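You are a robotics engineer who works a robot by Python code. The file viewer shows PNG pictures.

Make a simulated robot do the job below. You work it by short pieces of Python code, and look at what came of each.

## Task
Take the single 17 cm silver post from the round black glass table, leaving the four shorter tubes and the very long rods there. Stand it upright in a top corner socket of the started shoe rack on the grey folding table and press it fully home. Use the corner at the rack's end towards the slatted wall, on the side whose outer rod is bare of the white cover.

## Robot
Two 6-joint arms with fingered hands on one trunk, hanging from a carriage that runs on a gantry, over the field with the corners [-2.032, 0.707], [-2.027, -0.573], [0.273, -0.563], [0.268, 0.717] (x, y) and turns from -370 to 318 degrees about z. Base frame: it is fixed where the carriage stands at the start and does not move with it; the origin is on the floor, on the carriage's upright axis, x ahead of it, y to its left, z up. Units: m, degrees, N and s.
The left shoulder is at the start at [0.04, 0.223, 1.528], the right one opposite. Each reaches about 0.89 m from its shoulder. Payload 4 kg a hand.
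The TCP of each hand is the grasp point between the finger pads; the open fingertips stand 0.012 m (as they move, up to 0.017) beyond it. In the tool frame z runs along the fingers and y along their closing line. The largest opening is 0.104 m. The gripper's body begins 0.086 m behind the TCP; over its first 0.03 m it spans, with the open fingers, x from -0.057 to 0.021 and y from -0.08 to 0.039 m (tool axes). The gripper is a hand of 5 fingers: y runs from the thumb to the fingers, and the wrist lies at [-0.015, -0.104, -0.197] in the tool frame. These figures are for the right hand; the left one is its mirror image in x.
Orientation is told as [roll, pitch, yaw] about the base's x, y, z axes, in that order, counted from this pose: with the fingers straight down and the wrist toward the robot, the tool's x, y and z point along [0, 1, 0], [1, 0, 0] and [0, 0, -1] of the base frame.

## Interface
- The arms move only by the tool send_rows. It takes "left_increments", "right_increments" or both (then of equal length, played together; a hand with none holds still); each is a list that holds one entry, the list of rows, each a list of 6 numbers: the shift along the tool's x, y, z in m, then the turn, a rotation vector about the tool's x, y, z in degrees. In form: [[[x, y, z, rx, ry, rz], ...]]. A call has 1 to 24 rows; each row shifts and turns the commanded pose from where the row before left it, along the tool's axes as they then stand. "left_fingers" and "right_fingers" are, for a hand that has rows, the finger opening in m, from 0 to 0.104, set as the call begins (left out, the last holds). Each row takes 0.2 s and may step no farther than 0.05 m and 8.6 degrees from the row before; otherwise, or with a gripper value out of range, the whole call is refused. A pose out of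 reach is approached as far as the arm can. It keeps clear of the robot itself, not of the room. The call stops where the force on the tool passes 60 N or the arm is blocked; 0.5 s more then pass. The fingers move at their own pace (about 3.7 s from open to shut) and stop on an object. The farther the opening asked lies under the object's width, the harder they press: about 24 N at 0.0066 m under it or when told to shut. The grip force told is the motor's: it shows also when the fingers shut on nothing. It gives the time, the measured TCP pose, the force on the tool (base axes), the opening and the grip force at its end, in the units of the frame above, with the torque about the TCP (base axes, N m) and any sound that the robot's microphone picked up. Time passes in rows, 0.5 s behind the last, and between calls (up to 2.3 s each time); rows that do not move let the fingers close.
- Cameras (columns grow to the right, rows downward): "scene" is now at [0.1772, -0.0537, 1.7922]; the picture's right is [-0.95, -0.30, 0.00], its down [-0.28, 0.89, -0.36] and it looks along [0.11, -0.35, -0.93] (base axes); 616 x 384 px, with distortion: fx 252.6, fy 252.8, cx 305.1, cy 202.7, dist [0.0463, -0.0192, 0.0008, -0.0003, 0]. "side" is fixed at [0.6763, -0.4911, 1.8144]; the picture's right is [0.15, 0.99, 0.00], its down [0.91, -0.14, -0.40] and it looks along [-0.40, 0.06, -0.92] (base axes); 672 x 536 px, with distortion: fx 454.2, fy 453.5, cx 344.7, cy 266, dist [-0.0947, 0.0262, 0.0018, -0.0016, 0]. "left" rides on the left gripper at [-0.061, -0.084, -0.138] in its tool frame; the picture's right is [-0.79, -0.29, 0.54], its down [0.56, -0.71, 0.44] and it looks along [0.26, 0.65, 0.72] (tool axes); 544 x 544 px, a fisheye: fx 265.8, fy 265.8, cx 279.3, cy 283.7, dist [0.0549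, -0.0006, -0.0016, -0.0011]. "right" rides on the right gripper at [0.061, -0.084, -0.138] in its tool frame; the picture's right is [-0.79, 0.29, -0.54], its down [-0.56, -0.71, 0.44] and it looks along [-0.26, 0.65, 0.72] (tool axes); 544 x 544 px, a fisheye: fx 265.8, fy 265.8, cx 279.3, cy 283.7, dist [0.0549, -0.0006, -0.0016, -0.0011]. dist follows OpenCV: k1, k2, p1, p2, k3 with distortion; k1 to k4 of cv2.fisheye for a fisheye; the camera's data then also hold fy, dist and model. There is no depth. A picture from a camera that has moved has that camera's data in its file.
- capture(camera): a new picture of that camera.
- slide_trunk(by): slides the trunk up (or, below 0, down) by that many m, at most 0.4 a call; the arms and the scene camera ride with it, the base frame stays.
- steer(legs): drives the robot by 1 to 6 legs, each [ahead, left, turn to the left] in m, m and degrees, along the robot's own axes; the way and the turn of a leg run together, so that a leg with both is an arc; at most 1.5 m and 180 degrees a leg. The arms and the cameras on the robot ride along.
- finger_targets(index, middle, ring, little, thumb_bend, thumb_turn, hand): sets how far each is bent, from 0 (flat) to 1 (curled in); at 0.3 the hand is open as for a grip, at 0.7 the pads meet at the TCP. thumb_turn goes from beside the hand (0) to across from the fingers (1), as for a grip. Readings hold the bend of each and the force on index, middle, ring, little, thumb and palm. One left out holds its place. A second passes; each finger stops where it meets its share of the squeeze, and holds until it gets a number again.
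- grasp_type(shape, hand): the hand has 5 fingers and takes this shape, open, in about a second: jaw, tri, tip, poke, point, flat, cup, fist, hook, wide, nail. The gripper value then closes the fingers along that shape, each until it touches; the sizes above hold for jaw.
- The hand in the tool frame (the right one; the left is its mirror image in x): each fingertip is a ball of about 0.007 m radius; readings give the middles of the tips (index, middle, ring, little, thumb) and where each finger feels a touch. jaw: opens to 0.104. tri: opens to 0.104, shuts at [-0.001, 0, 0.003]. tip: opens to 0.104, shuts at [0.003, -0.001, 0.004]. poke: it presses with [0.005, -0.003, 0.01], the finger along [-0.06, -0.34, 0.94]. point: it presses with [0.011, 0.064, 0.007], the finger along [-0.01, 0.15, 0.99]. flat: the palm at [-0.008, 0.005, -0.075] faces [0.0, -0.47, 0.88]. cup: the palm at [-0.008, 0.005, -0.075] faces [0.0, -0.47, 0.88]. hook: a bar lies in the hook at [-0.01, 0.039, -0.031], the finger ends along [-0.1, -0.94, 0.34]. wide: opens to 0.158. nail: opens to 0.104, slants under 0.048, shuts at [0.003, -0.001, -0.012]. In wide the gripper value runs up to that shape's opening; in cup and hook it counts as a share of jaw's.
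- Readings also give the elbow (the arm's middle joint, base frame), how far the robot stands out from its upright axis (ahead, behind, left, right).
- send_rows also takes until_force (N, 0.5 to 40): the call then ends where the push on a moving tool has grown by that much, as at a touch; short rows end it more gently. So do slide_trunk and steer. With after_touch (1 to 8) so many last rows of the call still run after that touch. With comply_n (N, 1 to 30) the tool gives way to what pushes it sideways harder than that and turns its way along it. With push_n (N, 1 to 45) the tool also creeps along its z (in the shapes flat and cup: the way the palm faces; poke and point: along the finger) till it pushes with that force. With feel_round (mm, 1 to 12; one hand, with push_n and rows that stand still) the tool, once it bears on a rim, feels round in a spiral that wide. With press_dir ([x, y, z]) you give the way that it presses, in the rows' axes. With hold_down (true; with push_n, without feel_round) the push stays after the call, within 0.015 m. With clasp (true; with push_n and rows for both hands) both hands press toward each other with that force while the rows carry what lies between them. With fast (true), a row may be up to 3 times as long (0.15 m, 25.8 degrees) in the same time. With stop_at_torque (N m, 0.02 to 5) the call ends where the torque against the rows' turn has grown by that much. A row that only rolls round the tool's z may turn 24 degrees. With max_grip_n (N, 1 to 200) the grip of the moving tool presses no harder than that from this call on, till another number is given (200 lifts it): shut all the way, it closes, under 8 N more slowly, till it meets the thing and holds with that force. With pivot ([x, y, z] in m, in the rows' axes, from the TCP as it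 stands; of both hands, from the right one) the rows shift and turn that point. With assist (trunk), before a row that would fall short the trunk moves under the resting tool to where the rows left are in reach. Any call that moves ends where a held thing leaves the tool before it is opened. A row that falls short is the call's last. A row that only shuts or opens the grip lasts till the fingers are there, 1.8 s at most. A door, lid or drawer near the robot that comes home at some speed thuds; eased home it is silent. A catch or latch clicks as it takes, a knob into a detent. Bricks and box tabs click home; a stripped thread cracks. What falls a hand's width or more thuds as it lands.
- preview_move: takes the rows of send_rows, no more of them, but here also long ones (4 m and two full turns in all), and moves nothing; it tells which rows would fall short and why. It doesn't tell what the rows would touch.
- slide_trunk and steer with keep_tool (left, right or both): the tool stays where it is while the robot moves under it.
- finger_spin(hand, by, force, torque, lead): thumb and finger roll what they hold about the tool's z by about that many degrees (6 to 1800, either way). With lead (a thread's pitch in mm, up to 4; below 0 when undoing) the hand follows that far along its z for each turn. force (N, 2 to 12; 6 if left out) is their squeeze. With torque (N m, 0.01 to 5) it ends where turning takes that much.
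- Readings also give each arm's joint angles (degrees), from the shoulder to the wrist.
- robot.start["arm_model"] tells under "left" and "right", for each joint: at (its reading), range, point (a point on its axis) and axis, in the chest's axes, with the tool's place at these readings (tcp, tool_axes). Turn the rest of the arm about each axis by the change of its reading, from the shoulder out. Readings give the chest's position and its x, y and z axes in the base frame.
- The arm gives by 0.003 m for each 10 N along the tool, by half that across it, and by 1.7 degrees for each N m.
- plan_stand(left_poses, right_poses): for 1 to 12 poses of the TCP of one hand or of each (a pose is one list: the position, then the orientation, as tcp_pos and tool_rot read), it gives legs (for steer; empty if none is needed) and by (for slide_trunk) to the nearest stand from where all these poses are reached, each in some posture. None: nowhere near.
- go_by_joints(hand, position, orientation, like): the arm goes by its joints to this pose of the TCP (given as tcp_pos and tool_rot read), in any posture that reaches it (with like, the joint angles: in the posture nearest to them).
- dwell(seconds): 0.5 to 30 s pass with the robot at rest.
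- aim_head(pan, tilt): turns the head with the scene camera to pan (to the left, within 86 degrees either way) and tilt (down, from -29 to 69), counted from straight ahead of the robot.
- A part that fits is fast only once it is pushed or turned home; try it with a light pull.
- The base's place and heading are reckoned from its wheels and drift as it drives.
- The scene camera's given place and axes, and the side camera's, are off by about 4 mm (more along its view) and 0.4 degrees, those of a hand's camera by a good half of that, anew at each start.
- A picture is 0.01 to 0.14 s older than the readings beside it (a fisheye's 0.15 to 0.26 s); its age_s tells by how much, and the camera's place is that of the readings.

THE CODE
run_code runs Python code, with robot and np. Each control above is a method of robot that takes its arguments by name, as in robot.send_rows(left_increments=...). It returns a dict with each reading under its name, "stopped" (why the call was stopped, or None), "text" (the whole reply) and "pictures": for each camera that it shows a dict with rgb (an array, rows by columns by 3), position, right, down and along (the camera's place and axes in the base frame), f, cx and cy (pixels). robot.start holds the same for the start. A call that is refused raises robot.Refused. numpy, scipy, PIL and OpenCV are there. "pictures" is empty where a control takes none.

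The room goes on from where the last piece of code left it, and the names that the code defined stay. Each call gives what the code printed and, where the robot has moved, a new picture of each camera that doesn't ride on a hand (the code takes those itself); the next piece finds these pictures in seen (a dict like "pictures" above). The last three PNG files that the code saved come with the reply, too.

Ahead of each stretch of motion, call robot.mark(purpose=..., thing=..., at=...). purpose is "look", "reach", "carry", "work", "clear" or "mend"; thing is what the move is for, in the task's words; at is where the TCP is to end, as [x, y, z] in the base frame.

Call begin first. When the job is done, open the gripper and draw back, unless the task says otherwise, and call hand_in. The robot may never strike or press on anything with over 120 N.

Request:
begin()

```text
The code runs in /workdir/runs/start0.
time_s: 0.0
left_tcp_pos: [0.6223, -0.0383, 0.9798]
left_tool_rot: [0.1, 0.0, 0.0]
left_ft_force: [-0.5, -0.5, -0.7]
left_ft_torque: [0.04, 0.01, 0.01]
left_width: 0.1034
left_grasp_force: 0.1
left_shape: jaw
left_bend: [0.3, 0.3, 0.3, 0.3, 0.3, 0.98]
left_finger forces: [0.0, 0.0, 0.0, 0.0, 0.1, 0.0]
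left_fingertips: [[-0.011, 0.0579, 0.0033], [0.0104, 0.0601, 0.004], [0.0313, 0.0585, -0.0004], [0.0553, 0.0559, -0.0182], [0.0005, -0.0584, 0.0018]]
left_joint angles: [33.2, -18.8, 0.0, 45.1, 152.7, 44.4, -161.1]
left_elbow: [0.2449, 0.1122, 1.2691]
right_tcp_pos: [0.3486, -0.3712, 1.0878]
right_tool_rot: [0.1, 0.0, 0.1]
right_ft_force: [-0.2, 0.0, -0.2]
right_ft_torque: [0.02, -0.04, 0.0]
right_width: 0.1038
right_grasp_force: 0.1
right_shape: jaw
right_bend: [0.3, 0.3, 0.3, 0.3, 0.3, 0.98]
right_finger forces: [0.1, 0.0, 0.0, 0.0, 0.0, 0.0]
right_fingertips: [[0.0105, 0.0576, 0.0031], [-0.0103, 0.0594, 0.0041], [-0.0306, 0.0595, 0.0001], [-0.0553, 0.0552, -0.018], [0.0, -0.0581, 0.003]]
right_joint angles: [-30.6, 39.4, 0.0, 129.6, 16.6, -58.4, 28.3]
right_elbow: [-0.0693, -0.444, 1.283]
trunk travel left (down, up): [-0.701, 0.099]
robot x, y, heading: [0.0026, -0.0008, 0.1]
stands out: [0.697, 0.14, 0.293, 0.52]
chest position: [-0.0004, -0.0011, 1.5289]
chest axes: [[1.0, 0.0, 0.0], [0.0, 1.0, 0.0], [0.0, 0.0, 1.0]]
head pan, tilt: [-72.2, 68.8]
at 0 s; pictures: scene, side
```

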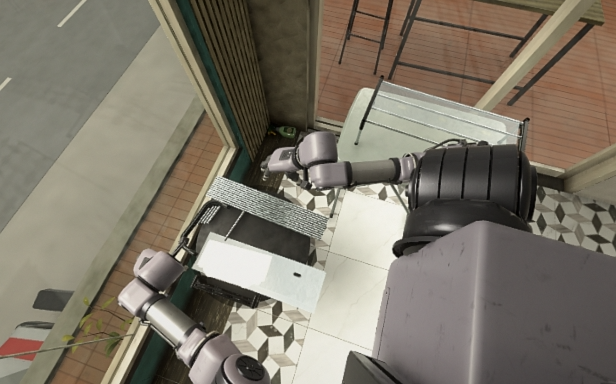

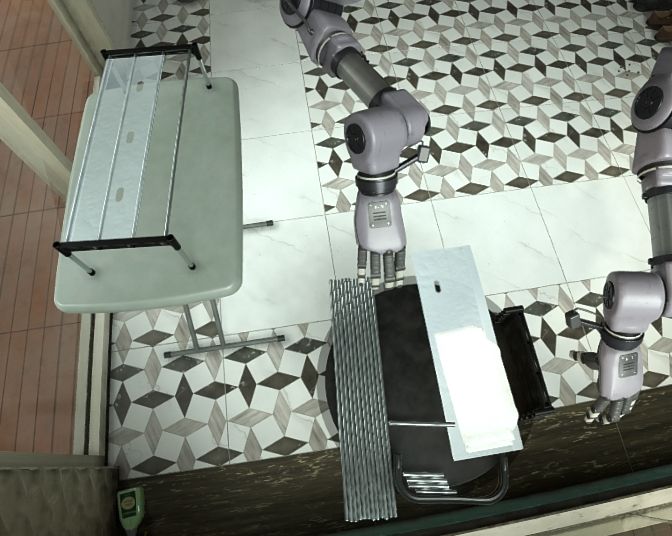

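```python
import cv2, json
from PIL import Image
S=robot.start
print(S.keys())
for k,v in S['pictures'].items():
    print(k,{a:(b if a!='rgb' else b.shape) for a,b in v.items()})
print(S['arm_model'])
def save(img,name,box=None,s=1):
    im=Image.fromarray(np.asarray(img).astype(np.uint8))
    if box: im=im.crop(box)
    im=im.resize((int(im.width*s),int(im.height*s)),Image.BICUBIC)
    im.save(name)
save(S['pictures']['side']['rgb'],'a.png',(310,230,570,536),4)
save(S['pictures']['side']['rgb'],'b.png',(30,20,290,330),4)
save(S['pictures']['scene']['rgb'],'c.png',(150,50,560,330),3)
```

```text
dict_keys(['stopped', 'text', 'time_s', 'left_tcp_pos', 'left_tool_rot', 'left_ft_force', 'left_ft_torque', 'left_width', 'left_grasp_force', 'left_shape', 'left_bend', 'left_finger forces', 'left_fingertips', 'left_joint angles', 'left_elbow', 'right_tcp_pos', 'right_tool_rot', 'right_ft_force', 'right_ft_torque', 'right_width', 'right_grasp_force', 'right_shape', 'right_bend', 'right_finger forces', 'right_fingertips', 'right_joint angles', 'right_elbow', 'trunk travel left (down, up)', 'robot x, y, heading', 'stands out', 'chest position', 'chest axes', 'head pan, tilt', 'pictures', 'arm_model'])
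scene {'position': array([ 0.1772, -0.0537,  1.7922]), 'right': array([-0.9524, -0.3049,  0.    ]), 'down': array([-0.2842,  0.8876, -0.3624]), 'along': array([ 0.1105, -0.3451, -0.932 ]), 'f': 252.6, 'cx': 305.1, 'cy': 202.7, 'fy': 252.8, 'dist': array([ 0.0463, -0.0192,  0.0008, -0.0003,  0.    ]), 'model': 'radial', 'age_s': 0.042, 'rgb': (384, 616, 3)}
right {'position': array([ 0.2636, -0.3106,  1.2278]), 'right': array([ 0.2886, -0.7882,  0.5435]), 'down': array([-0.7049, -0.5591, -0.4366]), 'along': array([ 0.648 , -0.2572, -0.7169]), 'f': 265.8, 'cx': 279.3, 'cy': 283.7, 'fy': 265.8, 'dist': array([ 0.0549, -0.0006, -0.0016, -0.0011]), 'model': 'fisheye', 'age_s': 0.199, 'rgb': (544, 544, 3)}
left {'position': array([ 0.5363, -0.0997,  1.1192]), 'right': array([-0.289 , -0.7884, -0.5431]), 'down': array([-0.7057,  0.5587, -0.4356]), 'along': array([ 0.6469,  0.2575, -0.7178]), 'f': 265.8, 'cx': 279.3, 'cy': 283.7, 'fy': 265.8, 'dist': array([ 0.0549, -0.0006, -0.0016, -0.0011]), 'model': 'fisheye', 'age_s': 0.183, 'rgb': (544, 544, 3)}
side {'position': array([ 0.6763, -0.4911,  1.8144]), 'right': array([0.1537, 0.9881, 0.    ]), 'down': array([ 0.9051, -0.1408, -0.4013]), 'along': array([-0.3965,  0.0617, -0.9159]), 'f': 454.2, 'cx': 344.7, 'cy': 266.0, 'fy': 453.5, 'dist': array([-0.0947,  0.0262,  0.0018, -0.0016,  0.    ]), 'model': 'radial', 'age_s': 0.031, 'rgb': (536, 672, 3)}
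{'left': {'at': [33.22, -18.77, 0.0, 45.07, 152.73, 44.45, -161.08], 'range': [[-66.0, 170.0], [-23.0, 147.0], [0.0, 0.0], [2.0, 144.0], [-164.0, 164.0], [-115.0, 115.0], [-172.0, 172.0]], 'point': [[0.04, 0.1524, 0.0], [0.04, 0.223, 0.0], [0.0936, 0.1898, -0.0818], [0.2438, 0.1123, -0.256], [0.3318, 0.0829, -0.3016], [0.517, -0.024, -0.3498], [0.5501, -0.024, -0.3937]], 'axis': [[0.0, -1.0, 0.0], [0.8365, 0.0, 0.5479], [0.0, 0.0, 0.0], [-0.1763, -0.9468, 0.2691], [-0.9586, 0.2272, 0.1714], [0.2591, 0.946, 0.1951], [-0.6019, 0.0002, 0.7986]], 'slides': [False, False, False, False, False, False, False], 'tcp': [0.6214, -0.039, -0.547], 'tool_axes': [[0.0002, 1.0, -0.0001], [1.0, -0.0002, 0.0001], [0.0001, -0.0001, -1.0]]}, 'right': {'at': [-30.55, 39.39, 0.0, 129.58, 16.56, -58.38, 28.32], 'range': [[-66.0, 170.0], [-23.0, 147.0], [0.0, 0.0], [2.0, 144.0], [-164.0, 164.0], [-115.0, 115.0], [-172.0, 172.0]], 'point': [[0.04, -0.1523, 0.0], [0.04, -0.223, 0.0], [-0.0006, -0.2885, -0.0687], [-0.0691, -0.4414, -0.2444], [0.0286, -0.4162, -0.2666], [0.2444, -0.3864, -0.2419], [0.2774, -0.3864, -0.2859]], 'axis': [[0.0, -1.0, 0.0], [-0.8611, 0.0, 0.5084], [0.0, 0.0, 0.0], [0.3226, -0.7729, 0.5465], [0.9141, 0.4043, 0.0322], [0.3793, -0.8802, 0.2853], [0.6016, 0.0003, -0.7988]], 'slides': [False, False, False, False, False, False, False], 'tcp': [0.3487, -0.3713, -0.4392], 'tool_axes': [[-0.0003, 1.0, 0.0001], [1.0, 0.0003, -0.0003], [-0.0003, 0.0001, -1.0]]}}
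at 0 s; pictures: a.png, b.png, c.png
```

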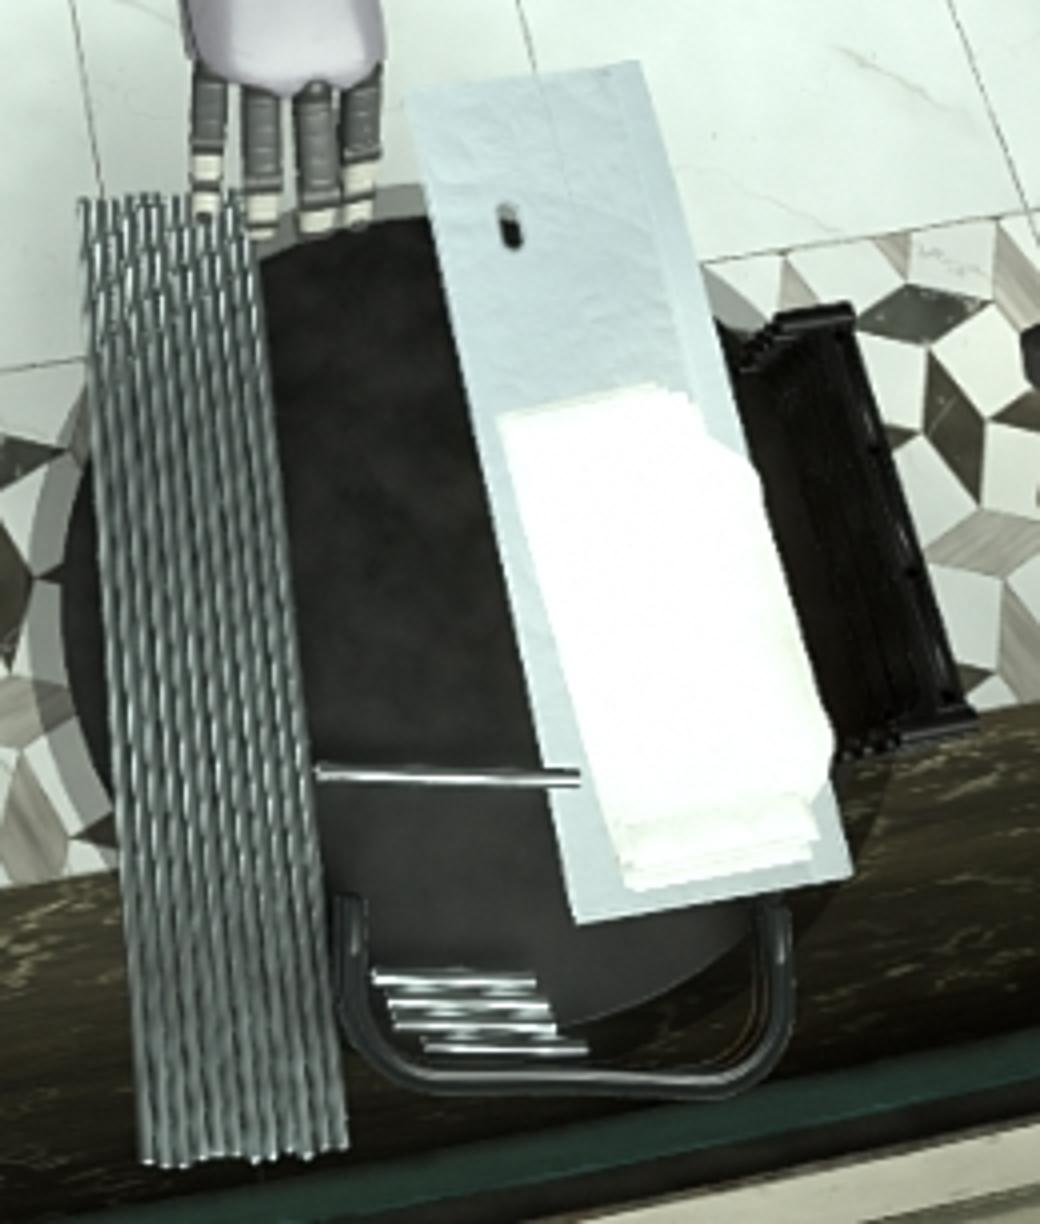

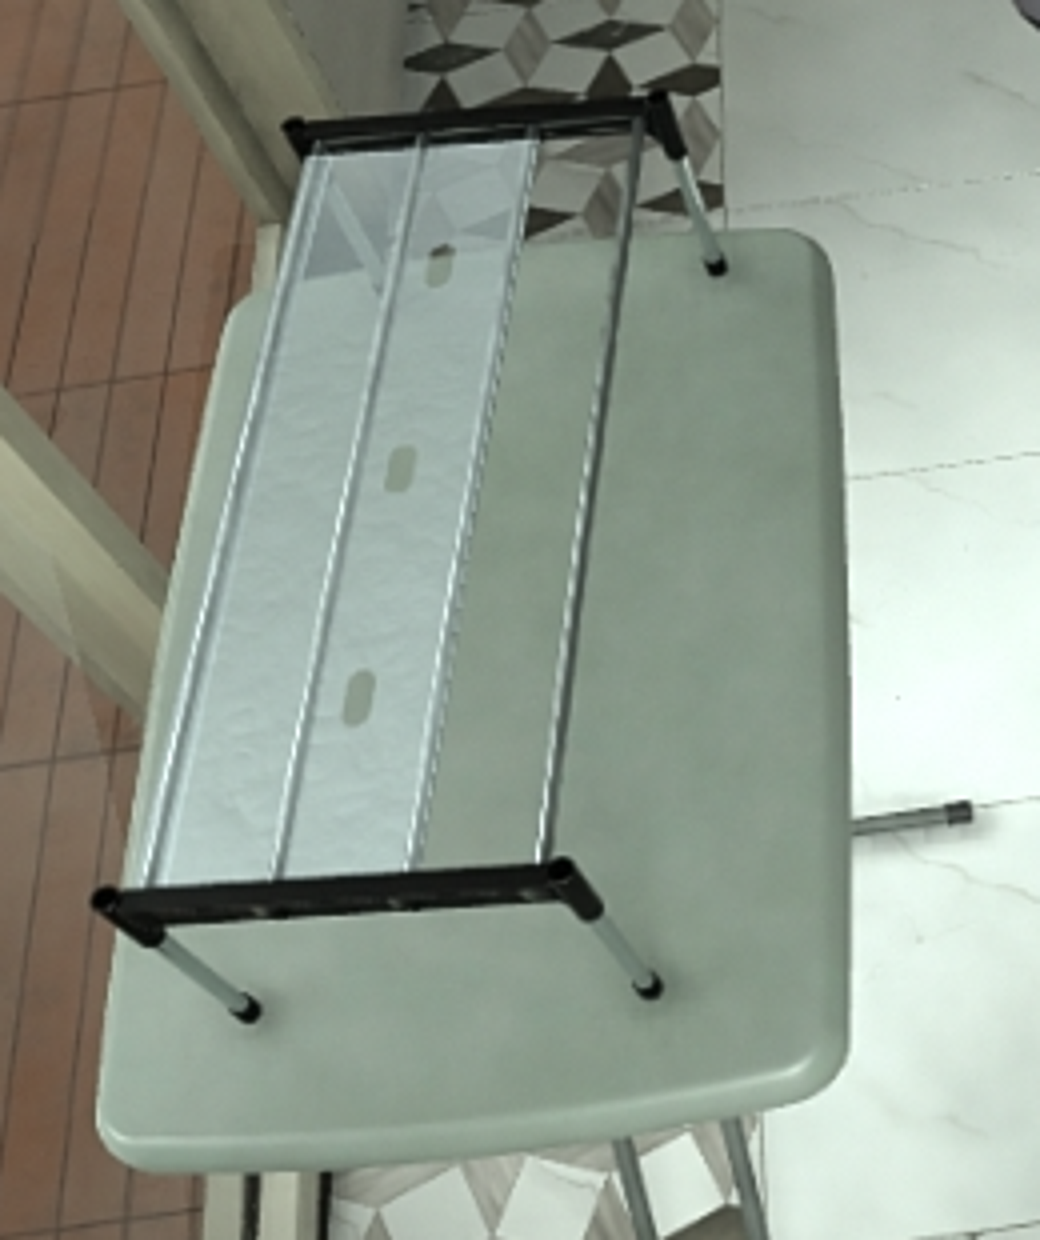

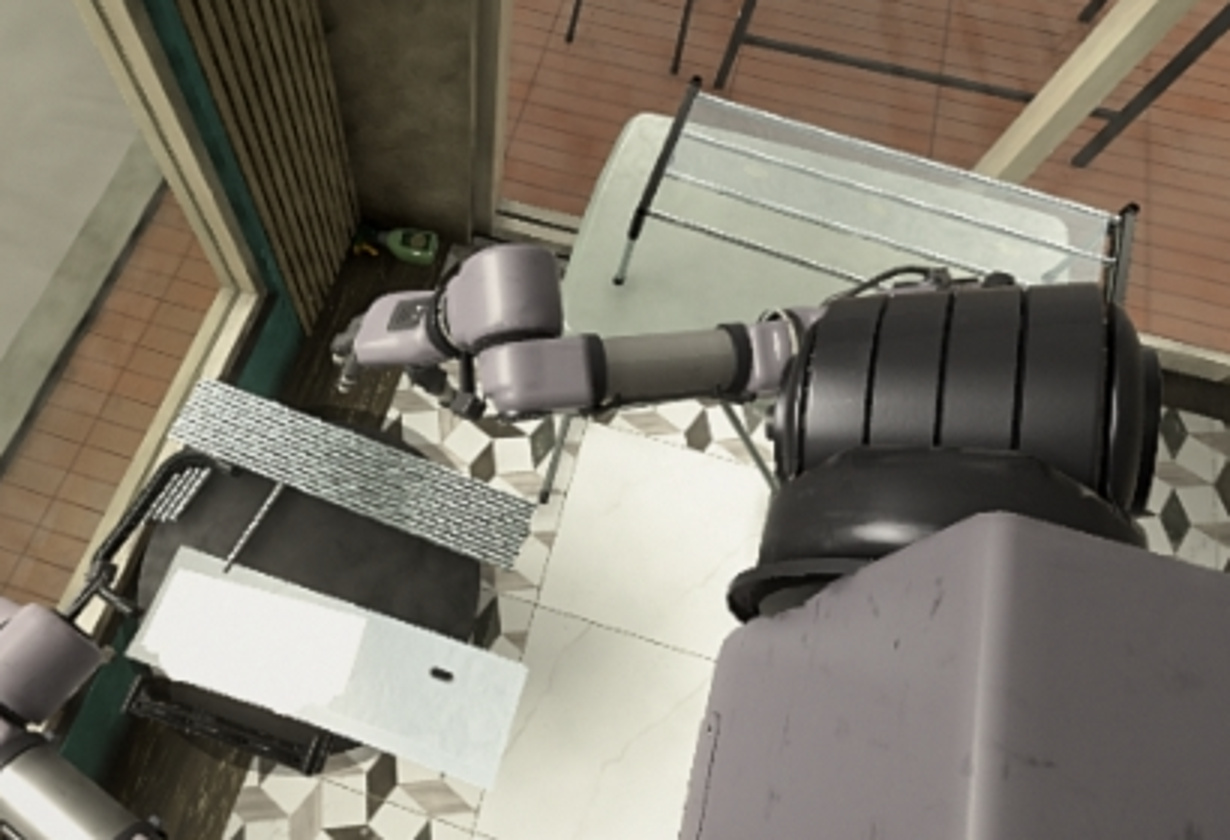

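```python
P0=S['pictures']
save(P0['right']['rgb'],'a.png',None,2)
save(P0['left']['rgb'],'b.png',None,2)
def Kof(c): return np.array([[c['f'],0,c['cx']],[0,c.get('fy',c['f']),c['cy']],[0,0,1.]])
def Rof(c): return np.array([c['right'],c['down'],c['along']]).T
def ray(c,u,v):
    p=np.array([[[u,v]]],float)
    if c['model']=='fisheye': n=cv2.fisheye.undistortPoints(p,Kof(c),np.array(c['dist']))[0,0]
    else: n=cv2.undistortPointsIter(p,Kof(c),np.array(c['dist']),None,None,(3,100,1e-9))[0,0]
    d=Rof(c)@np.array([n[0],n[1],1]); return np.array(c['position']),d/np.linalg.norm(d)
def proj(c,X):
    X=np.atleast_2d(np.array(X,float)); Y=(X-c['position'])@Rof(c)
    if c['model']=='fisheye':
        r=np.hypot(Y[:,0],Y[:,1]); th=np.arctan2(r,Y[:,2]); k=c['dist']
        td=th*(1+k[0]*th**2+k[1]*th**4+k[2]*th**6+k[3]*th**8)
        return np.c_[c['f']*td*Y[:,0]/r+c['cx'],c['fy']*td*Y[:,1]/r+c['cy']]
    return cv2.projectPoints(Y.reshape(-1,1,3),np.zeros(3),np.zeros(3),Kof(c),np.array(c['dist']))[0][:,0]
def tri(*rs):
    A=np.zeros((3,3));b=np.zeros(3)
    for o,d in rs:
        M=np.eye(3)-np.outer(d,d);A+=M;b+=M@o
    X=np.linalg.solve(A,b)
    return X,[float(np.linalg.norm(np.cross(X-o,d))) for o,d in rs]
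def atz(r,z):
    o,d=r; return o+d*(z-o[2])/d[2]
np.set_printoptions(precision=4,suppress=True)
sd,sc=P0['side'],P0['scene']
f4=lambda x,y,ox,oy,s:((x+.5)/s-.5+ox,(y+.5)/s-.5+oy)
print('post end A',tri(ray(sd,*f4(316,772,310,230,4)),ray(sc,*f4(279,484,150,50,3))))
print('post end B',tri(ray(sd,*f4(580,778,310,230,4)),ray(sc,*f4(227,570,150,50,3))))
print('socket',tri(ray(sd,*f4(560,870,30,20,4)),ray(sc,*f4(641,207,150,50,3))))
print('socket2',tri(ray(sd,*f4(106,900,30,20,4)),ray(sc,*f4(696,80,150,50,3))))
print('socket far',tri(ray(sd,*f4(294,127,30,20,4)),ray(sc,*f4(1133,208,150,50,3))))
print('foot',tri(ray(sd,*f4(650,990,30,20,4)),ray(sc,*f4(618,283,150,50,3))))
```

```text
post end A (array([ 0.6023, -0.3622,  0.5922]), [0.002927043207039108, 0.002927043207039222])
post end B (array([ 0.6298, -0.1982,  0.5889]), [0.0035961162483229407, 0.003596116248322978])
socket (array([ 0.1631, -0.8051,  0.9293]), [0.0009701315054343801, 0.0009701315054344408])
socket2 (array([ 0.1366, -1.0689,  0.9204]), [0.0016254490964734826, 0.0016254490964734273])
socket far (array([-0.4809, -1.0097,  0.9227]), [0.0009272072919728005, 0.0009272072919729188])
foot (array([ 0.1592, -0.8073,  0.7494]), [0.0019332603788378814, 0.0019332603788377127])
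at 0 s; pictures: a.png, b.png
```

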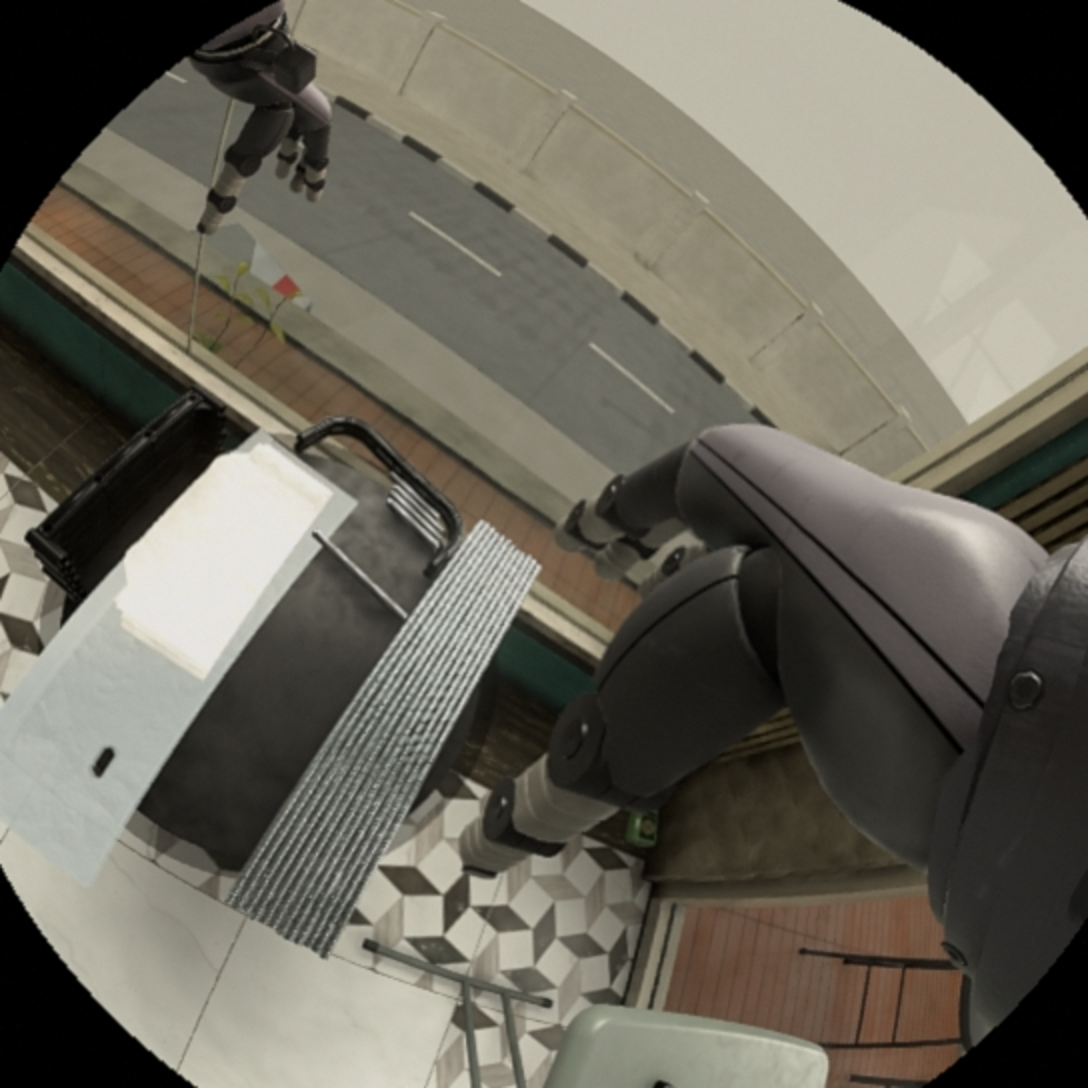

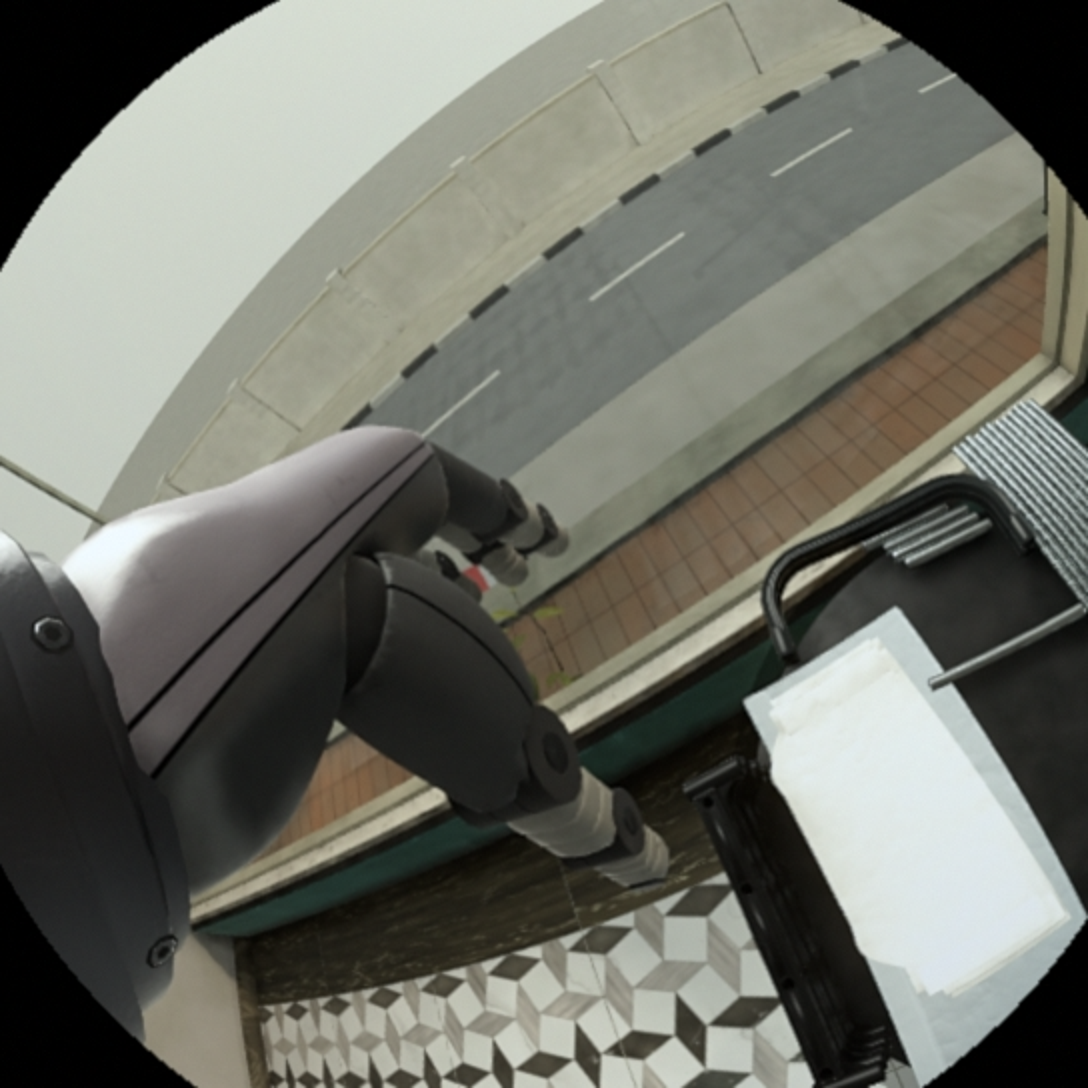

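```python
def avgcap(cam,n=4):
    cs=[robot.capture(camera=cam)['pictures'][cam] for i in range(n)]
    c=dict(cs[-1]); c['rgb']=np.mean([x['rgb'].astype(float) for x in cs],0); return c
A0={k:avgcap(k,4) for k in ['side','scene','left','right']}
print(robot.capture(camera='side')['text'][:300])
def crop(c,X,h=40,s=8,gamma=1.0,marks=None):
    uv=proj(c,X)[0]; x0=int(uv[0])-h; y0=int(uv[1])-h
    im=np.clip(255*(np.clip(c['rgb'],0,255)/255.)**gamma,0,255).astype(np.uint8)
    im=Image.fromarray(im).crop((x0,y0,x0+2*h,y0+2*h)).resize((2*h*s,2*h*s),Image.BICUBIC)
    im=np.array(im)
    if marks is not None:
        for m in proj(c,marks):
            cv2.circle(im,(int(round((m[0]-x0+.5)*s-.5)),int(round((m[1]-y0+.5)*s-.5))),2,(255,0,0),-1)
    return im,(x0,y0,s)
ims=[];offs={}
for k in A0:
    im,o=crop(A0[k],[0.616,-0.28,0.59],50,6,0.8); ims.append(im); offs[k]=o
Image.fromarray(np.vstack([np.hstack(ims[:2]),np.hstack(ims[2:])])).save('a.png'); print(offs)
```

```text
taken
{'side': (371, 373, 6), 'scene': (184, 175, 6), 'left': (451, 273, 6), 'right': (128, 238, 6)}
at 0 s; pictures: a.png
```

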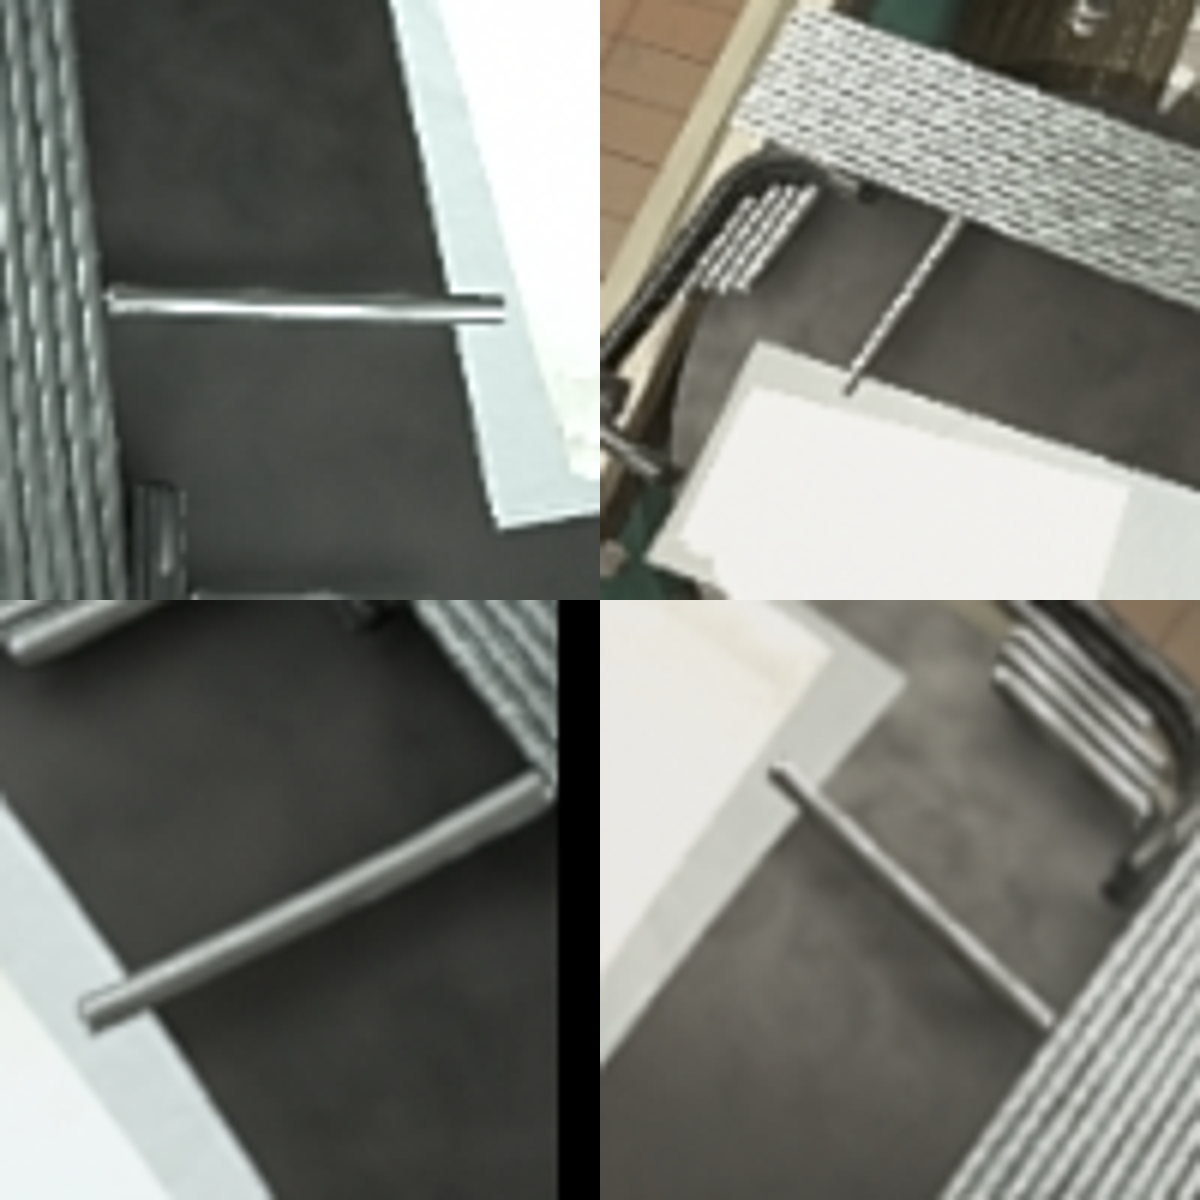

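```python
def rr(A,offs,k,x,y): return ray(A[k],*f4(x,y,*offs[k]))
B=tri(rr(A0,offs,'side',503,309),rr(A0,offs,'scene',247,392),rr(A0,offs,'left',86,415),rr(A0,offs,'right',173,168));print('B',B)
Aa=tri(rr(A0,offs,'side',106,298),rr(A0,offs,'scene',357,217),rr(A0,offs,'left',550,188),rr(A0,offs,'right',455,425));print('A',Aa, np.linalg.norm(B[0]-Aa[0]))
C=tri(rr(A0,offs,'side',498,529),rr(A0,offs,'scene',158,341),rr(A0,offs,'right',307,80),ray(A0['left'],*f4(896,606,0,0,2)));print('sheet corner',C)
print('B2',tri(rr(A0,offs,'left',86,415),rr(A0,offs,'right',173,168)))
print('C2',tri(rr(A0,offs,'right',307,80),ray(A0['left'],*f4(896,606,0,0,2))))
ims=[];offs2={}
for k in ['side','scene']:
    im,o=crop(A0[k],[0.162,-0.805,0.90],25,12,0.6); ims.append(im); offs2[k]=o
Image.fromarray(np.hstack(ims)).save('a.png'); print(offs2)
```

```text
B (array([ 0.6296, -0.1986,  0.5983]), [0.0026938296681584917, 0.003605820896848814, 0.002379417413180935, 0.002112249272454487])
A (array([ 0.5987, -0.3637,  0.6024]), [0.002863865398301793, 0.004354530169287409, 0.004344389798356119, 0.0028937358199766627]) 0.1680296220953057
sheet corner (array([ 0.7166, -0.2186,  0.5892]), [0.0023423580190164513, 0.0032095245807258663, 0.002111412420945296, 0.0037896253877422632])
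B2 (array([ 0.6271, -0.199 ,  0.6065]), [0.0003889020819028794, 0.00038890208190280057])
C2 (array([ 0.7107, -0.2192,  0.6002]), [0.0006497955988512086, 0.0006497955988512302])
{'side': (148, 217, 12), 'scene': (336, 98, 12)}
at 0 s; pictures: a.png
```

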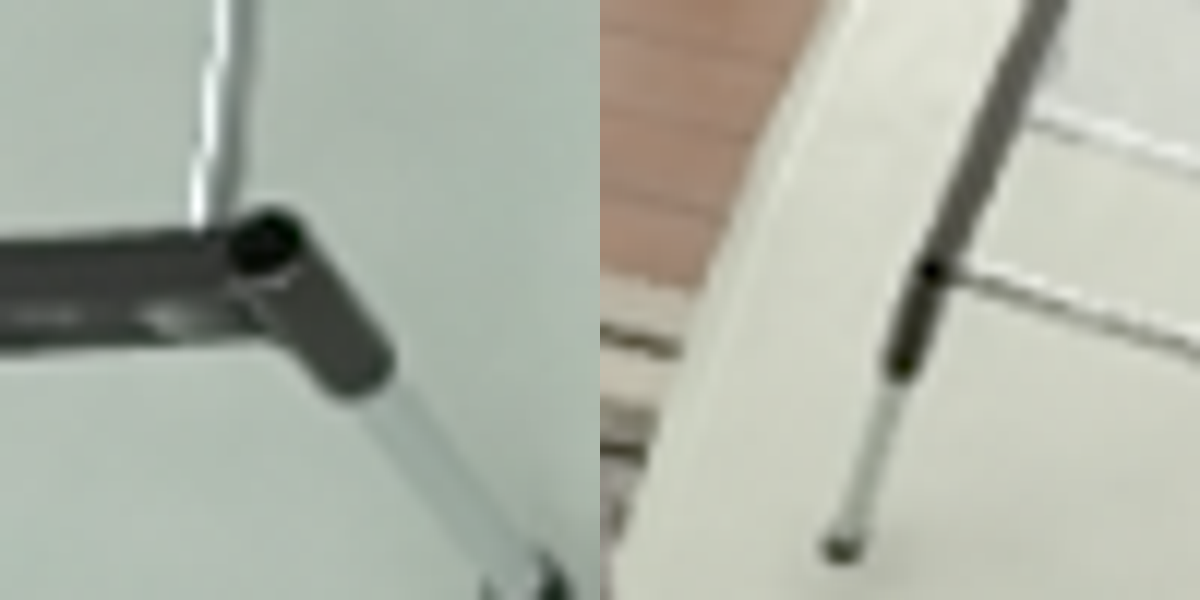

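```python
from scipy.spatial.transform import Rotation as Ro, Slerp
from scipy.optimize import least_squares
print('socket',tri(rr(A0,offs2,'side',266,244),rr(A0,offs2,'scene',332,271)))
R0=np.array([[0,1,0],[1,0,0],[0,0,-1.]]).T
def rpy2R(r): return Ro.from_euler('xyz',r,degrees=True).as_matrix()@R0
def R2rpy(R): return Ro.from_matrix(R@R0.T).as_euler('xyz',degrees=True)
AM=S['arm_model']
def fk(h,q):
    m=AM[h]; R=np.eye(3); t=np.zeros(3); pts=[]
    for i in range(7):
        p=np.array(m['point'][i]); a=np.array(m['axis'][i]); pts.append(R@p+t)
        if np.linalg.norm(a)<.5: continue
        Ri=Ro.from_rotvec(a/np.linalg.norm(a)*np.radians(q[i]-m['at'][i])).as_matrix()
        t=R@(p-Ri@p)+t; R=R@Ri
    return R@np.array(m['tcp'])+t, R@np.array(m['tool_axes']).T, np.array(pts)
def Rz(d): return Ro.from_euler('z',d,degrees=True).as_matrix()
def ik(h,p,R,chest,head,q0):
    pc=Rz(head).T@(np.array(p)-chest); Rc=Rz(head).T@R
    idx=[0,1,3,4,5,6]; rg=np.array(AM[h]['range'])[idx]
    def full(x): q=np.zeros(7); q[idx]=x; return q
    def f(x):
        a,b,_=fk(h,full(x)); return np.r_[(a-pc),0.3*Ro.from_matrix(b@Rc.T).as_rotvec()]
    r=least_squares(f,np.clip(np.array(q0)[idx],rg[:,0]+.01,rg[:,1]-.01),bounds=(rg[:,0],rg[:,1]),x_scale=50)
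    q=full(r.x); pts=fk(h,q)[2]@Rz(head).T+chest
    return q,np.linalg.norm(r.fun),pts
qR=S['right_joint angles']; qL=S['left_joint angles']
for dz in [0.2,0.25,0.3,0.35,0.4]:
    ch=np.array([0,0,1.528-dz])
    q,e,pts=ik('right',[0.618,-0.255,0.612],rpy2R([0,0,-10]),ch,0,qR)
    q2,e2,pts2=ik('left',S['left_tcp_pos'],rpy2R([0,0,0]),ch,0,qL)
    print(dz,q.round(0),round(e,4),pts[3],'| left keep',q2.round(0),round(e2,4))
def Rup(h):
    z=np.array([np.cos(np.radians(h)),np.sin(np.radians(h)),0]); x=np.array([0,0,1.]); return np.array([x,np.cross(z,x),z]).T
for (cx,cy,hd,cz) in [(0,0,0,1.5),(0,0,0,1.35),(0,0,-30,1.45),(0,0,-45,1.45),(0,0,-60,1.45),(-0.2,-0.15,-30,1.45),(-0.15,-0.15,-45,1.45)]:
    for h in [30,0,-30,-50]:
        q,e,pts=ik('right',[0.163,-0.805,1.04],Rup(h),np.array([cx,cy,cz]),hd,[0,30,0,90,0,-20,90])
        print((cx,cy,hd,cz),h,q.round(0),round(e,4),'elbow',pts[3].round(2),'wrist',pts[5].round(2))
```

```text
socket (array([ 0.1606, -0.8055,  0.9229]), [0.0010956069334956478, 0.0010956069334959202])
0.2 [  37.    8.    0.    7. -164.    6.  172.] 0.0443 [ 0.2698 -0.269   1.0742] | left keep [  36.  -23.    0.   76.  157.   77. -172.] 0.0221
0.25 [ 40.  -1.   0.   2. -55.  -8.  63.] 0.01 [ 0.283  -0.2189  1.0325] | left keep [  40.  -23.    0.   78.  158.   84. -172.] 0.0302
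0.3 [ 28.  -3.   0.  39. -17. -32.  22.] 0.0 [ 0.2301 -0.205   0.9401] | left keep [  45.  -23.    0.   79.  159.   91. -172.] 0.0344
0.35 [ 24.  -3.   0.  56. -13. -45.  17.] 0.0 [ 0.2089 -0.2021  0.8774] | left keep [  51.  -23.    0.   80.  160.   97. -172.] 0.0349
0.4 [ 23.  -4.   0.  68. -12. -55.  14.] 0.0 [ 0.2019 -0.1996  0.8238] | left keep [  57.  -23.    0.   79.  160.  102. -172.] 0.0322
(0, 0, 0, 1.5) 30 [-22.  46.   0.  17.  22.  75. 132.] 0.0825 elbow [-0.02 -0.47  1.27] wrist [-0.05 -0.73  1.09]
(0, 0, 0, 1.5) 0 [-17.  41.   0.  20.  44.  61. 118.] 0.0106 elbow [-0.01 -0.45  1.24] wrist [-0.03 -0.69  1.03]
(0, 0, 0, 1.5) -30 [  5.  37.   0.   2.  62.  57. 101.] 0.0346 elbow [ 0.09 -0.43  1.23] wrist [ 0.04 -0.64  0.99]
(0, 0, 0, 1.5) -50 [-14.  45.   0.  66. -26. -76. 172.] 0.2337 elbow [ 0.01 -0.47  1.26] wrist [ 0.27 -0.6   1.14]
(0, 0, 0, 1.35) 30 [-30.  56.   0.  19.  29.  82. 141.] 0.0151 elbow [-0.03 -0.51  1.17] wrist [-0.06 -0.8   1.03]
(0, 0, 0, 1.35) 0 [-66.  68.   0.  70.  99.  69.  96.] 0.0237 elbow [-0.07 -0.54  1.27] wrist [-0.03 -0.72  1.  ]
(0, 0, 0, 1.35) -30 [  3.  45.   0.   2.  56.  60. 110.] 0.1243 elbow [ 0.08 -0.47  1.11] wrist [ 0.02 -0.71  0.91]
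(0, 0, 0, 1.35) -50 [-15.  50.   0.  84. -31. -97. 172.] 0.2194 elbow [ 0.01 -0.49  1.13] wrist [ 0.31 -0.55  1.07]
(0, 0, -30, 1.45) 30 [ 29.  40.   0.   4. -36.  74. 140.] 0.0634 elbow [-0.05 -0.48  1.23] wrist [-0.06 -0.75  1.07]
(0, 0, -30, 1.45) 0 [ 15.  34.   0.  30.  -3.  44. 125.] 0.0 elbow [-0.09 -0.43  1.18] wrist [-0.03 -0.7   1.03]
(0, 0, -30, 1.45) -30 [  0.  36.   0.  74. 105.  30.  25.] 0.0 elbow [-0.15 -0.4   1.17] wrist [ 0.04 -0.62  1.02]
(0, 0, -30, 1.45) -50 [  5.  26.   0.  74. -54. -50. 172.] 0.0978 elbow [-0.1  -0.37  1.14] wrist [ 0.13 -0.58  1.13]
(0, 0, -45, 1.45) 30 [ 44.  34.   0.  20. 119. -64. -19.] 0.0758 elbow [-0.11 -0.48  1.26] wrist [-0.07 -0.74  1.08]
(0, 0, -45, 1.45) 0 [ 40.  30.   0.  18. 142. -46. -37.] 0.0088 elbow [-0.1  -0.46  1.24] wrist [-0.03 -0.69  1.03]
(0, 0, -45, 1.45) -30 [20. 17.  0. 61. 76. 16. 31.] 0.0 elbow [-0.1  -0.36  1.15] wrist [ 0.04 -0.62  1.02]
(0, 0, -45, 1.45) -50 [ 18.  11.   0.  63. -70. -35. 172.] 0.0872 elbow [-0.08 -0.33  1.14] wrist [ 0.1  -0.58  1.12]
(0, 0, -60, 1.45) 30 [ 51.  18.   0.  22. 103. -60. -15.] 0.106 elbow [-0.13 -0.44  1.27] wrist [-0.07 -0.7   1.1 ]
(0, 0, -60, 1.45) 0 [ 47.  15.   0.  21. 123. -39. -30.] 0.0391 elbow [-0.12 -0.42  1.25] wrist [-0.04 -0.67  1.06]
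(0, 0, -60, 1.45) -30 [45. -1.  0. 14. 16. 31. 75.] 0.0081 elbow [-0.03 -0.37  1.23] wrist [ 0.04 -0.61  1.03]
(0, 0, -60, 1.45) -50 [ 28.  -2.   0.  51. -83. -26. 172.] 0.0979 elbow [-0.07 -0.3   1.16] wrist [ 0.09 -0.57  1.13]
(-0.2, -0.15, -30, 1.45) 30 [ 29.  30.   0.  38. 133. -50. -24.] 0.0 elbow [-0.22 -0.6   1.2 ] wrist [-0.06 -0.81  1.02]
(-0.2, -0.15, -30, 1.45) 0 [11. 13.  0. 67. 23. 12. 80.] 0.0 elbow [-0.24 -0.48  1.13] wrist [-0.03 -0.7   1.03]
(-0.2, -0.15, -30, 1.45) -30 [  9.   6.   0.  73. -75. -34. 172.] 0.0749 elbow [-0.22 -0.44  1.12] wrist [ 0.03 -0.61  1.11]
(-0.2, -0.15, -30, 1.45) -50 [ 15.  -0.   0.  68. -81. -54. 172.] 0.0899 elbow [-0.17 -0.42  1.13] wrist [ 0.09 -0.58  1.12]
(-0.15, -0.15, -45, 1.45) 30 [ 44.  18.   0.  21. 119. -59. -27.] 0.0075 elbow [-0.18 -0.59  1.24] wrist [-0.06 -0.81  1.03]
(-0.15, -0.15, -45, 1.45) 0 [ 18.  12.   0.  67. 122. -14. -21.] 0.0 elbow [-0.24 -0.48  1.14] wrist [-0.03 -0.7   1.02]
(-0.15, -0.15, -45, 1.45) -30 [ 13.  -4.   0.  68. -85. -22. 172.] 0.0727 elbow [-0.19 -0.4   1.12] wrist [ 0.03 -0.61  1.11]
(-0.15, -0.15, -45, 1.45) -50 [ 16. -10.   0.  65. -91. -43. 172.] 0.0906 elbow [-0.15 -0.38  1.13] wrist [ 0.09 -0.59  1.12]
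at 0 s; pictures: none, as the robot has not moved
```

```python
cz=1.2
qg,e,_=ik('right',[0.618,-0.255,0.612],rpy2R([0,0,-10]),np.array([0,0,cz]),0,qR); print(qg,e)
for (cx,cy,hd) in [(0,0,-45),(0,0,-35),(-0.05,-0.05,-40),(-0.1,-0.1,-35),(-0.1,-0.1,-45),(-0.15,-0.15,-35),(0,-0.1,-55),(0,-0.05,-60),(0,-0.1,-70)]:
    for h in [10,0,-10,-20,-30]:
        q,e,pts=ik('right',[0.162,-0.805,1.03],Rup(h),np.array([cx,cy,cz]),hd,[30,10,0,80,0,-40,100])
        if e<.002: print((cx,cy,hd,cz),h,q.round(0),round(e,4),'elbow',pts[3].round(2),'wrist',pts[5].round(2))
for p in [[0.45,0.2,1.15],[0.4,0.25,1.15],[0.35,0.3,1.12],[0.5,0.15,1.2],[0.45,0.15,1.15]]:
    q,e,pts=ik('left',p,rpy2R([0,0,0]),np.array([0,0,1.528]),0,qL); print(p,q.round(0),round(e,4),pts[3])
# grey table corners, socket length
for uv in [(242,288),(238,82),(55,305)]: print(atz(ray(sd,*uv),0.74))
o,d=rr(A0,offs2,'side',352,366); t=np.dot(np.array([0.1606,-0.8055])-o[:2],d[:2])/np.dot(d[:2],d[:2]); print('socket bottom',o+t*d)
```

```text
[ 25.6111  -3.2886   0.      49.9362 -14.509  -39.7841  18.6239] 7.265096869346958e-10
(0, 0, -45, 1.2) 10 [ 26.  43.   0.  79.  98. -31.  37.] 0.0 elbow [-0.2  -0.45  0.99] wrist [-0.05 -0.74  1.01]
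(0, 0, -45, 1.2) 0 [ 21.  39.   0.  88.  64. -21.  66.] 0.0 elbow [-0.19 -0.43  0.96] wrist [-0.04 -0.7   1.02]
(0, 0, -45, 1.2) -10 [ 19.  32.   0.  90.  26. -19.  96.] 0.0 elbow [-0.17 -0.4   0.93] wrist [-0.01 -0.67  1.02]
(0, 0, -45, 1.2) -20 [ 19.  26.   0.  88.  -8. -20. 122.] 0.0 elbow [-0.14 -0.38  0.92] wrist [ 0.01 -0.64  1.02]
(0, 0, -45, 1.2) -30 [ 20.  21.   0.  86. -33. -26. 141.] 0.0 elbow [-0.12 -0.37  0.91] wrist [ 0.04 -0.62  1.02]
(0, 0, -35, 1.2) 10 [  5.  69.   0.  79. 155. -18.   4.] 0.0 elbow [-0.25 -0.49  1.08] wrist [-0.05 -0.74  1.01]
(0, 0, -35, 1.2) -30 [  3.  43.   0.  92. -40. -34. 172.] 0.0 elbow [-0.19 -0.42  0.95] wrist [ 0.04 -0.62  1.01]
(-0.05, -0.05, -40, 1.2) 10 [ 14.  46.   0.  95.  76. -19.  62.] 0.0 elbow [-0.25 -0.49  0.97] wrist [-0.05 -0.74  1.02]
(-0.05, -0.05, -40, 1.2) 0 [ 11.  38.   0.  98.  33. -17.  96.] 0.0 elbow [-0.23 -0.46  0.94] wrist [-0.04 -0.7   1.02]
(-0.05, -0.05, -40, 1.2) -10 [ 11.  31.   0.  97.  -1. -20. 121.] 0.0 elbow [-0.21 -0.44  0.92] wrist [-0.01 -0.67  1.02]
(-0.05, -0.05, -40, 1.2) -20 [ 12.  25.   0.  96. -24. -26. 137.] 0.0 elbow [-0.18 -0.42  0.9 ] wrist [ 0.01 -0.64  1.02]
(-0.05, -0.05, -40, 1.2) -30 [ 14.  20.   0.  94. -40. -33. 145.] 0.0 elbow [-0.15 -0.41  0.89] wrist [ 0.04 -0.62  1.02]
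(-0.1, -0.1, -35, 1.2) 10 [  5.  43.   0. 103.  40. -15.  94.] 0.0 elbow [-0.29 -0.53  0.95] wrist [-0.05 -0.74  1.02]
(-0.1, -0.1, -35, 1.2) 0 [  5.  36.   0. 103.   4. -18. 121.] 0.0 elbow [-0.26 -0.5   0.92] wrist [-0.04 -0.7   1.02]
(-0.1, -0.1, -35, 1.2) -10 [  6.  29.   0. 102. -18. -25. 136.] 0.0 elbow [-0.24 -0.48  0.9 ] wrist [-0.01 -0.67  1.02]
(-0.1, -0.1, -35, 1.2) -20 [  8.  23.   0. 102. -33. -33. 142.] 0.0 elbow [-0.21 -0.46  0.89] wrist [ 0.01 -0.64  1.02]
(-0.1, -0.1, -35, 1.2) -30 [ 11.  16.   0. 100. -46. -40. 147.] 0.0 elbow [-0.17 -0.44  0.88] wrist [ 0.04 -0.62  1.02]
(-0.1, -0.1, -45, 1.2) 10 [ 21.  24.   0.  98.  55. -31.  65.] 0.0 elbow [-0.23 -0.49  0.92] wrist [-0.05 -0.74  1.02]
(-0.1, -0.1, -45, 1.2) 0 [ 19.  17.   0. 100.  28. -29.  82.] 0.0 elbow [-0.2  -0.46  0.9 ] wrist [-0.04 -0.7   1.02]
(-0.1, -0.1, -45, 1.2) -10 [ 19.  10.   0.  99.   3. -28.  97.] 0.0 elbow [-0.17 -0.43  0.89] wrist [-0.01 -0.67  1.02]
(-0.1, -0.1, -45, 1.2) -20 [ 19.   4.   0.  96. -23. -28. 115.] 0.0 elbow [-0.15 -0.4   0.89] wrist [ 0.01 -0.64  1.02]
(-0.1, -0.1, -45, 1.2) -30 [ 20.  -0.   0.  92. -48. -30. 133.] 0.0 elbow [-0.13 -0.39  0.89] wrist [ 0.04 -0.62  1.02]
(-0.15, -0.15, -35, 1.2) 10 [  9.  29.   0. 107.  29. -24.  93.] 0.0 elbow [-0.28 -0.54  0.91] wrist [-0.05 -0.74  1.02]
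(-0.15, -0.15, -35, 1.2) 0 [  9.  21.   0. 107.   3. -27. 108.] 0.0 elbow [-0.25 -0.51  0.89] wrist [-0.04 -0.7   1.02]
(-0.15, -0.15, -35, 1.2) -10 [ 10.  14.   0. 106. -19. -30. 120.] 0.0 elbow [-0.22 -0.48  0.88] wrist [-0.01 -0.67  1.02]
(-0.15, -0.15, -35, 1.2) -20 [ 12.   8.   0. 103. -38. -34. 132.] 0.0 elbow [-0.19 -0.45  0.87] wrist [ 0.01 -0.64  1.02]
(-0.15, -0.15, -35, 1.2) -30 [ 14.   3.   0.  99. -56. -39. 142.] 0.0 elbow [-0.16 -0.43  0.87] wrist [ 0.04 -0.62  1.02]
(0, -0.1, -55, 1.2) 10 [ 22.  25.   0.  98.  69. -37.  54.] 0.0 elbow [-0.19 -0.46  0.92] wrist [-0.05 -0.74  1.01]
(0, -0.1, -55, 1.2) 0 [ 19.  18.   0. 103.  45. -34.  69.] 0.0 elbow [-0.17 -0.43  0.9 ] wrist [-0.04 -0.7   1.02]
(0, -0.1, -55, 1.2) -10 [ 17.  10.   0. 105.  21. -32.  82.] 0.0 elbow [-0.14 -0.4   0.89] wrist [-0.01 -0.67  1.02]
(0, -0.1, -55, 1.2) -20 [ 17.   3.   0. 103.  -2. -30.  95.] 0.0 elbow [-0.1  -0.38  0.88] wrist [ 0.01 -0.64  1.02]
(0, -0.1, -55, 1.2) -30 [ 17.  -3.   0. 100. -28. -29. 111.] 0.0 elbow [-0.07 -0.36  0.88] wrist [ 0.04 -0.62  1.02]
(0, -0.05, -60, 1.2) 10 [ 36.  18.   0.  79.  75. -44.  39.] 0.0 elbow [-0.15 -0.44  0.95] wrist [-0.05 -0.74  1.01]
(0, -0.05, -60, 1.2) 0 [ 31.  13.   0.  87.  55. -37.  54.] 0.0 elbow [-0.14 -0.41  0.93] wrist [-0.04 -0.7   1.01]
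(0, -0.05, -60, 1.2) -10 [ 29.   6.   0.  90.  32. -32.  68.] 0.0 elbow [-0.11 -0.38  0.91] wrist [-0.01 -0.67  1.02]
(0, -0.05, -60, 1.2) -20 [ 27.  -0.   0.  90.   6. -27.  84.] 0.0 elbow [-0.08 -0.36  0.91] wrist [ 0.01 -0.64  1.02]
(0, -0.05, -60, 1.2) -30 [ 27.  -5.   0.  85. -24. -23. 108.] 0.0 elbow [-0.05 -0.34  0.91] wrist [ 0.04 -0.62  1.02]
(0, -0.1, -70, 1.2) 10 [ 36.   2.   0.  82.  65. -50.  39.] 0.0 elbow [-0.13 -0.43  0.94] wrist [-0.05 -0.74  1.01]
(0, -0.1, -70, 1.2) 0 [ 32.  -4.   0.  89.  48. -44.  48.] 0.0 elbow [-0.11 -0.4   0.92] wrist [-0.04 -0.7   1.01]
(0, -0.1, -70, 1.2) -10 [ 28. -10.   0.  92.  30. -38.  56.] 0.0 elbow [-0.07 -0.37  0.92] wrist [-0.01 -0.67  1.02]
(0, -0.1, -70, 1.2) -20 [ 26. -17.   0.  92.  10. -31.  66.] 0.0 elbow [-0.04 -0.34  0.92] wrist [ 0.01 -0.64  1.02]
(0, -0.1, -70, 1.2) -30 [ 25. -23.   0.  88. -17. -23.  85.] 0.0 elbow [-0.02 -0.32  0.93] wrist [ 0.04 -0.62  1.02]
[0.45, 0.2, 1.15] [  -1.   -4.    0.  127.  164.   87. -172.] 0.0889 [0.0645 0.2012 1.1841]
[0.4, 0.25, 1.15] [ -11.    2.    0.  136.  164.   86. -172.] 0.103 [0.0065 0.2336 1.1844]
[0.35, 0.3, 1.12] [ -21.    7.    0.  139.  164.   80. -172.] 0.1192 [-0.0551  0.2657  1.1987]
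[0.5, 0.15, 1.2] [  13.   -8.    0.  119.  164.   95. -172.] 0.0825 [0.1482 0.1729 1.2038]
[0.45, 0.15, 1.15] [   0.   -8.    0.  124.  164.   87. -172.] 0.0824 [0.0725 0.1729 1.1878]
[ 0.2314 -0.6857  0.74  ]
[-0.4833 -0.6583  0.74  ]
[ 0.2042 -1.1718  0.74  ]
socket bottom [ 0.1612 -0.8065  0.8743]
at 0 s; pictures: none, as the robot has not moved
```

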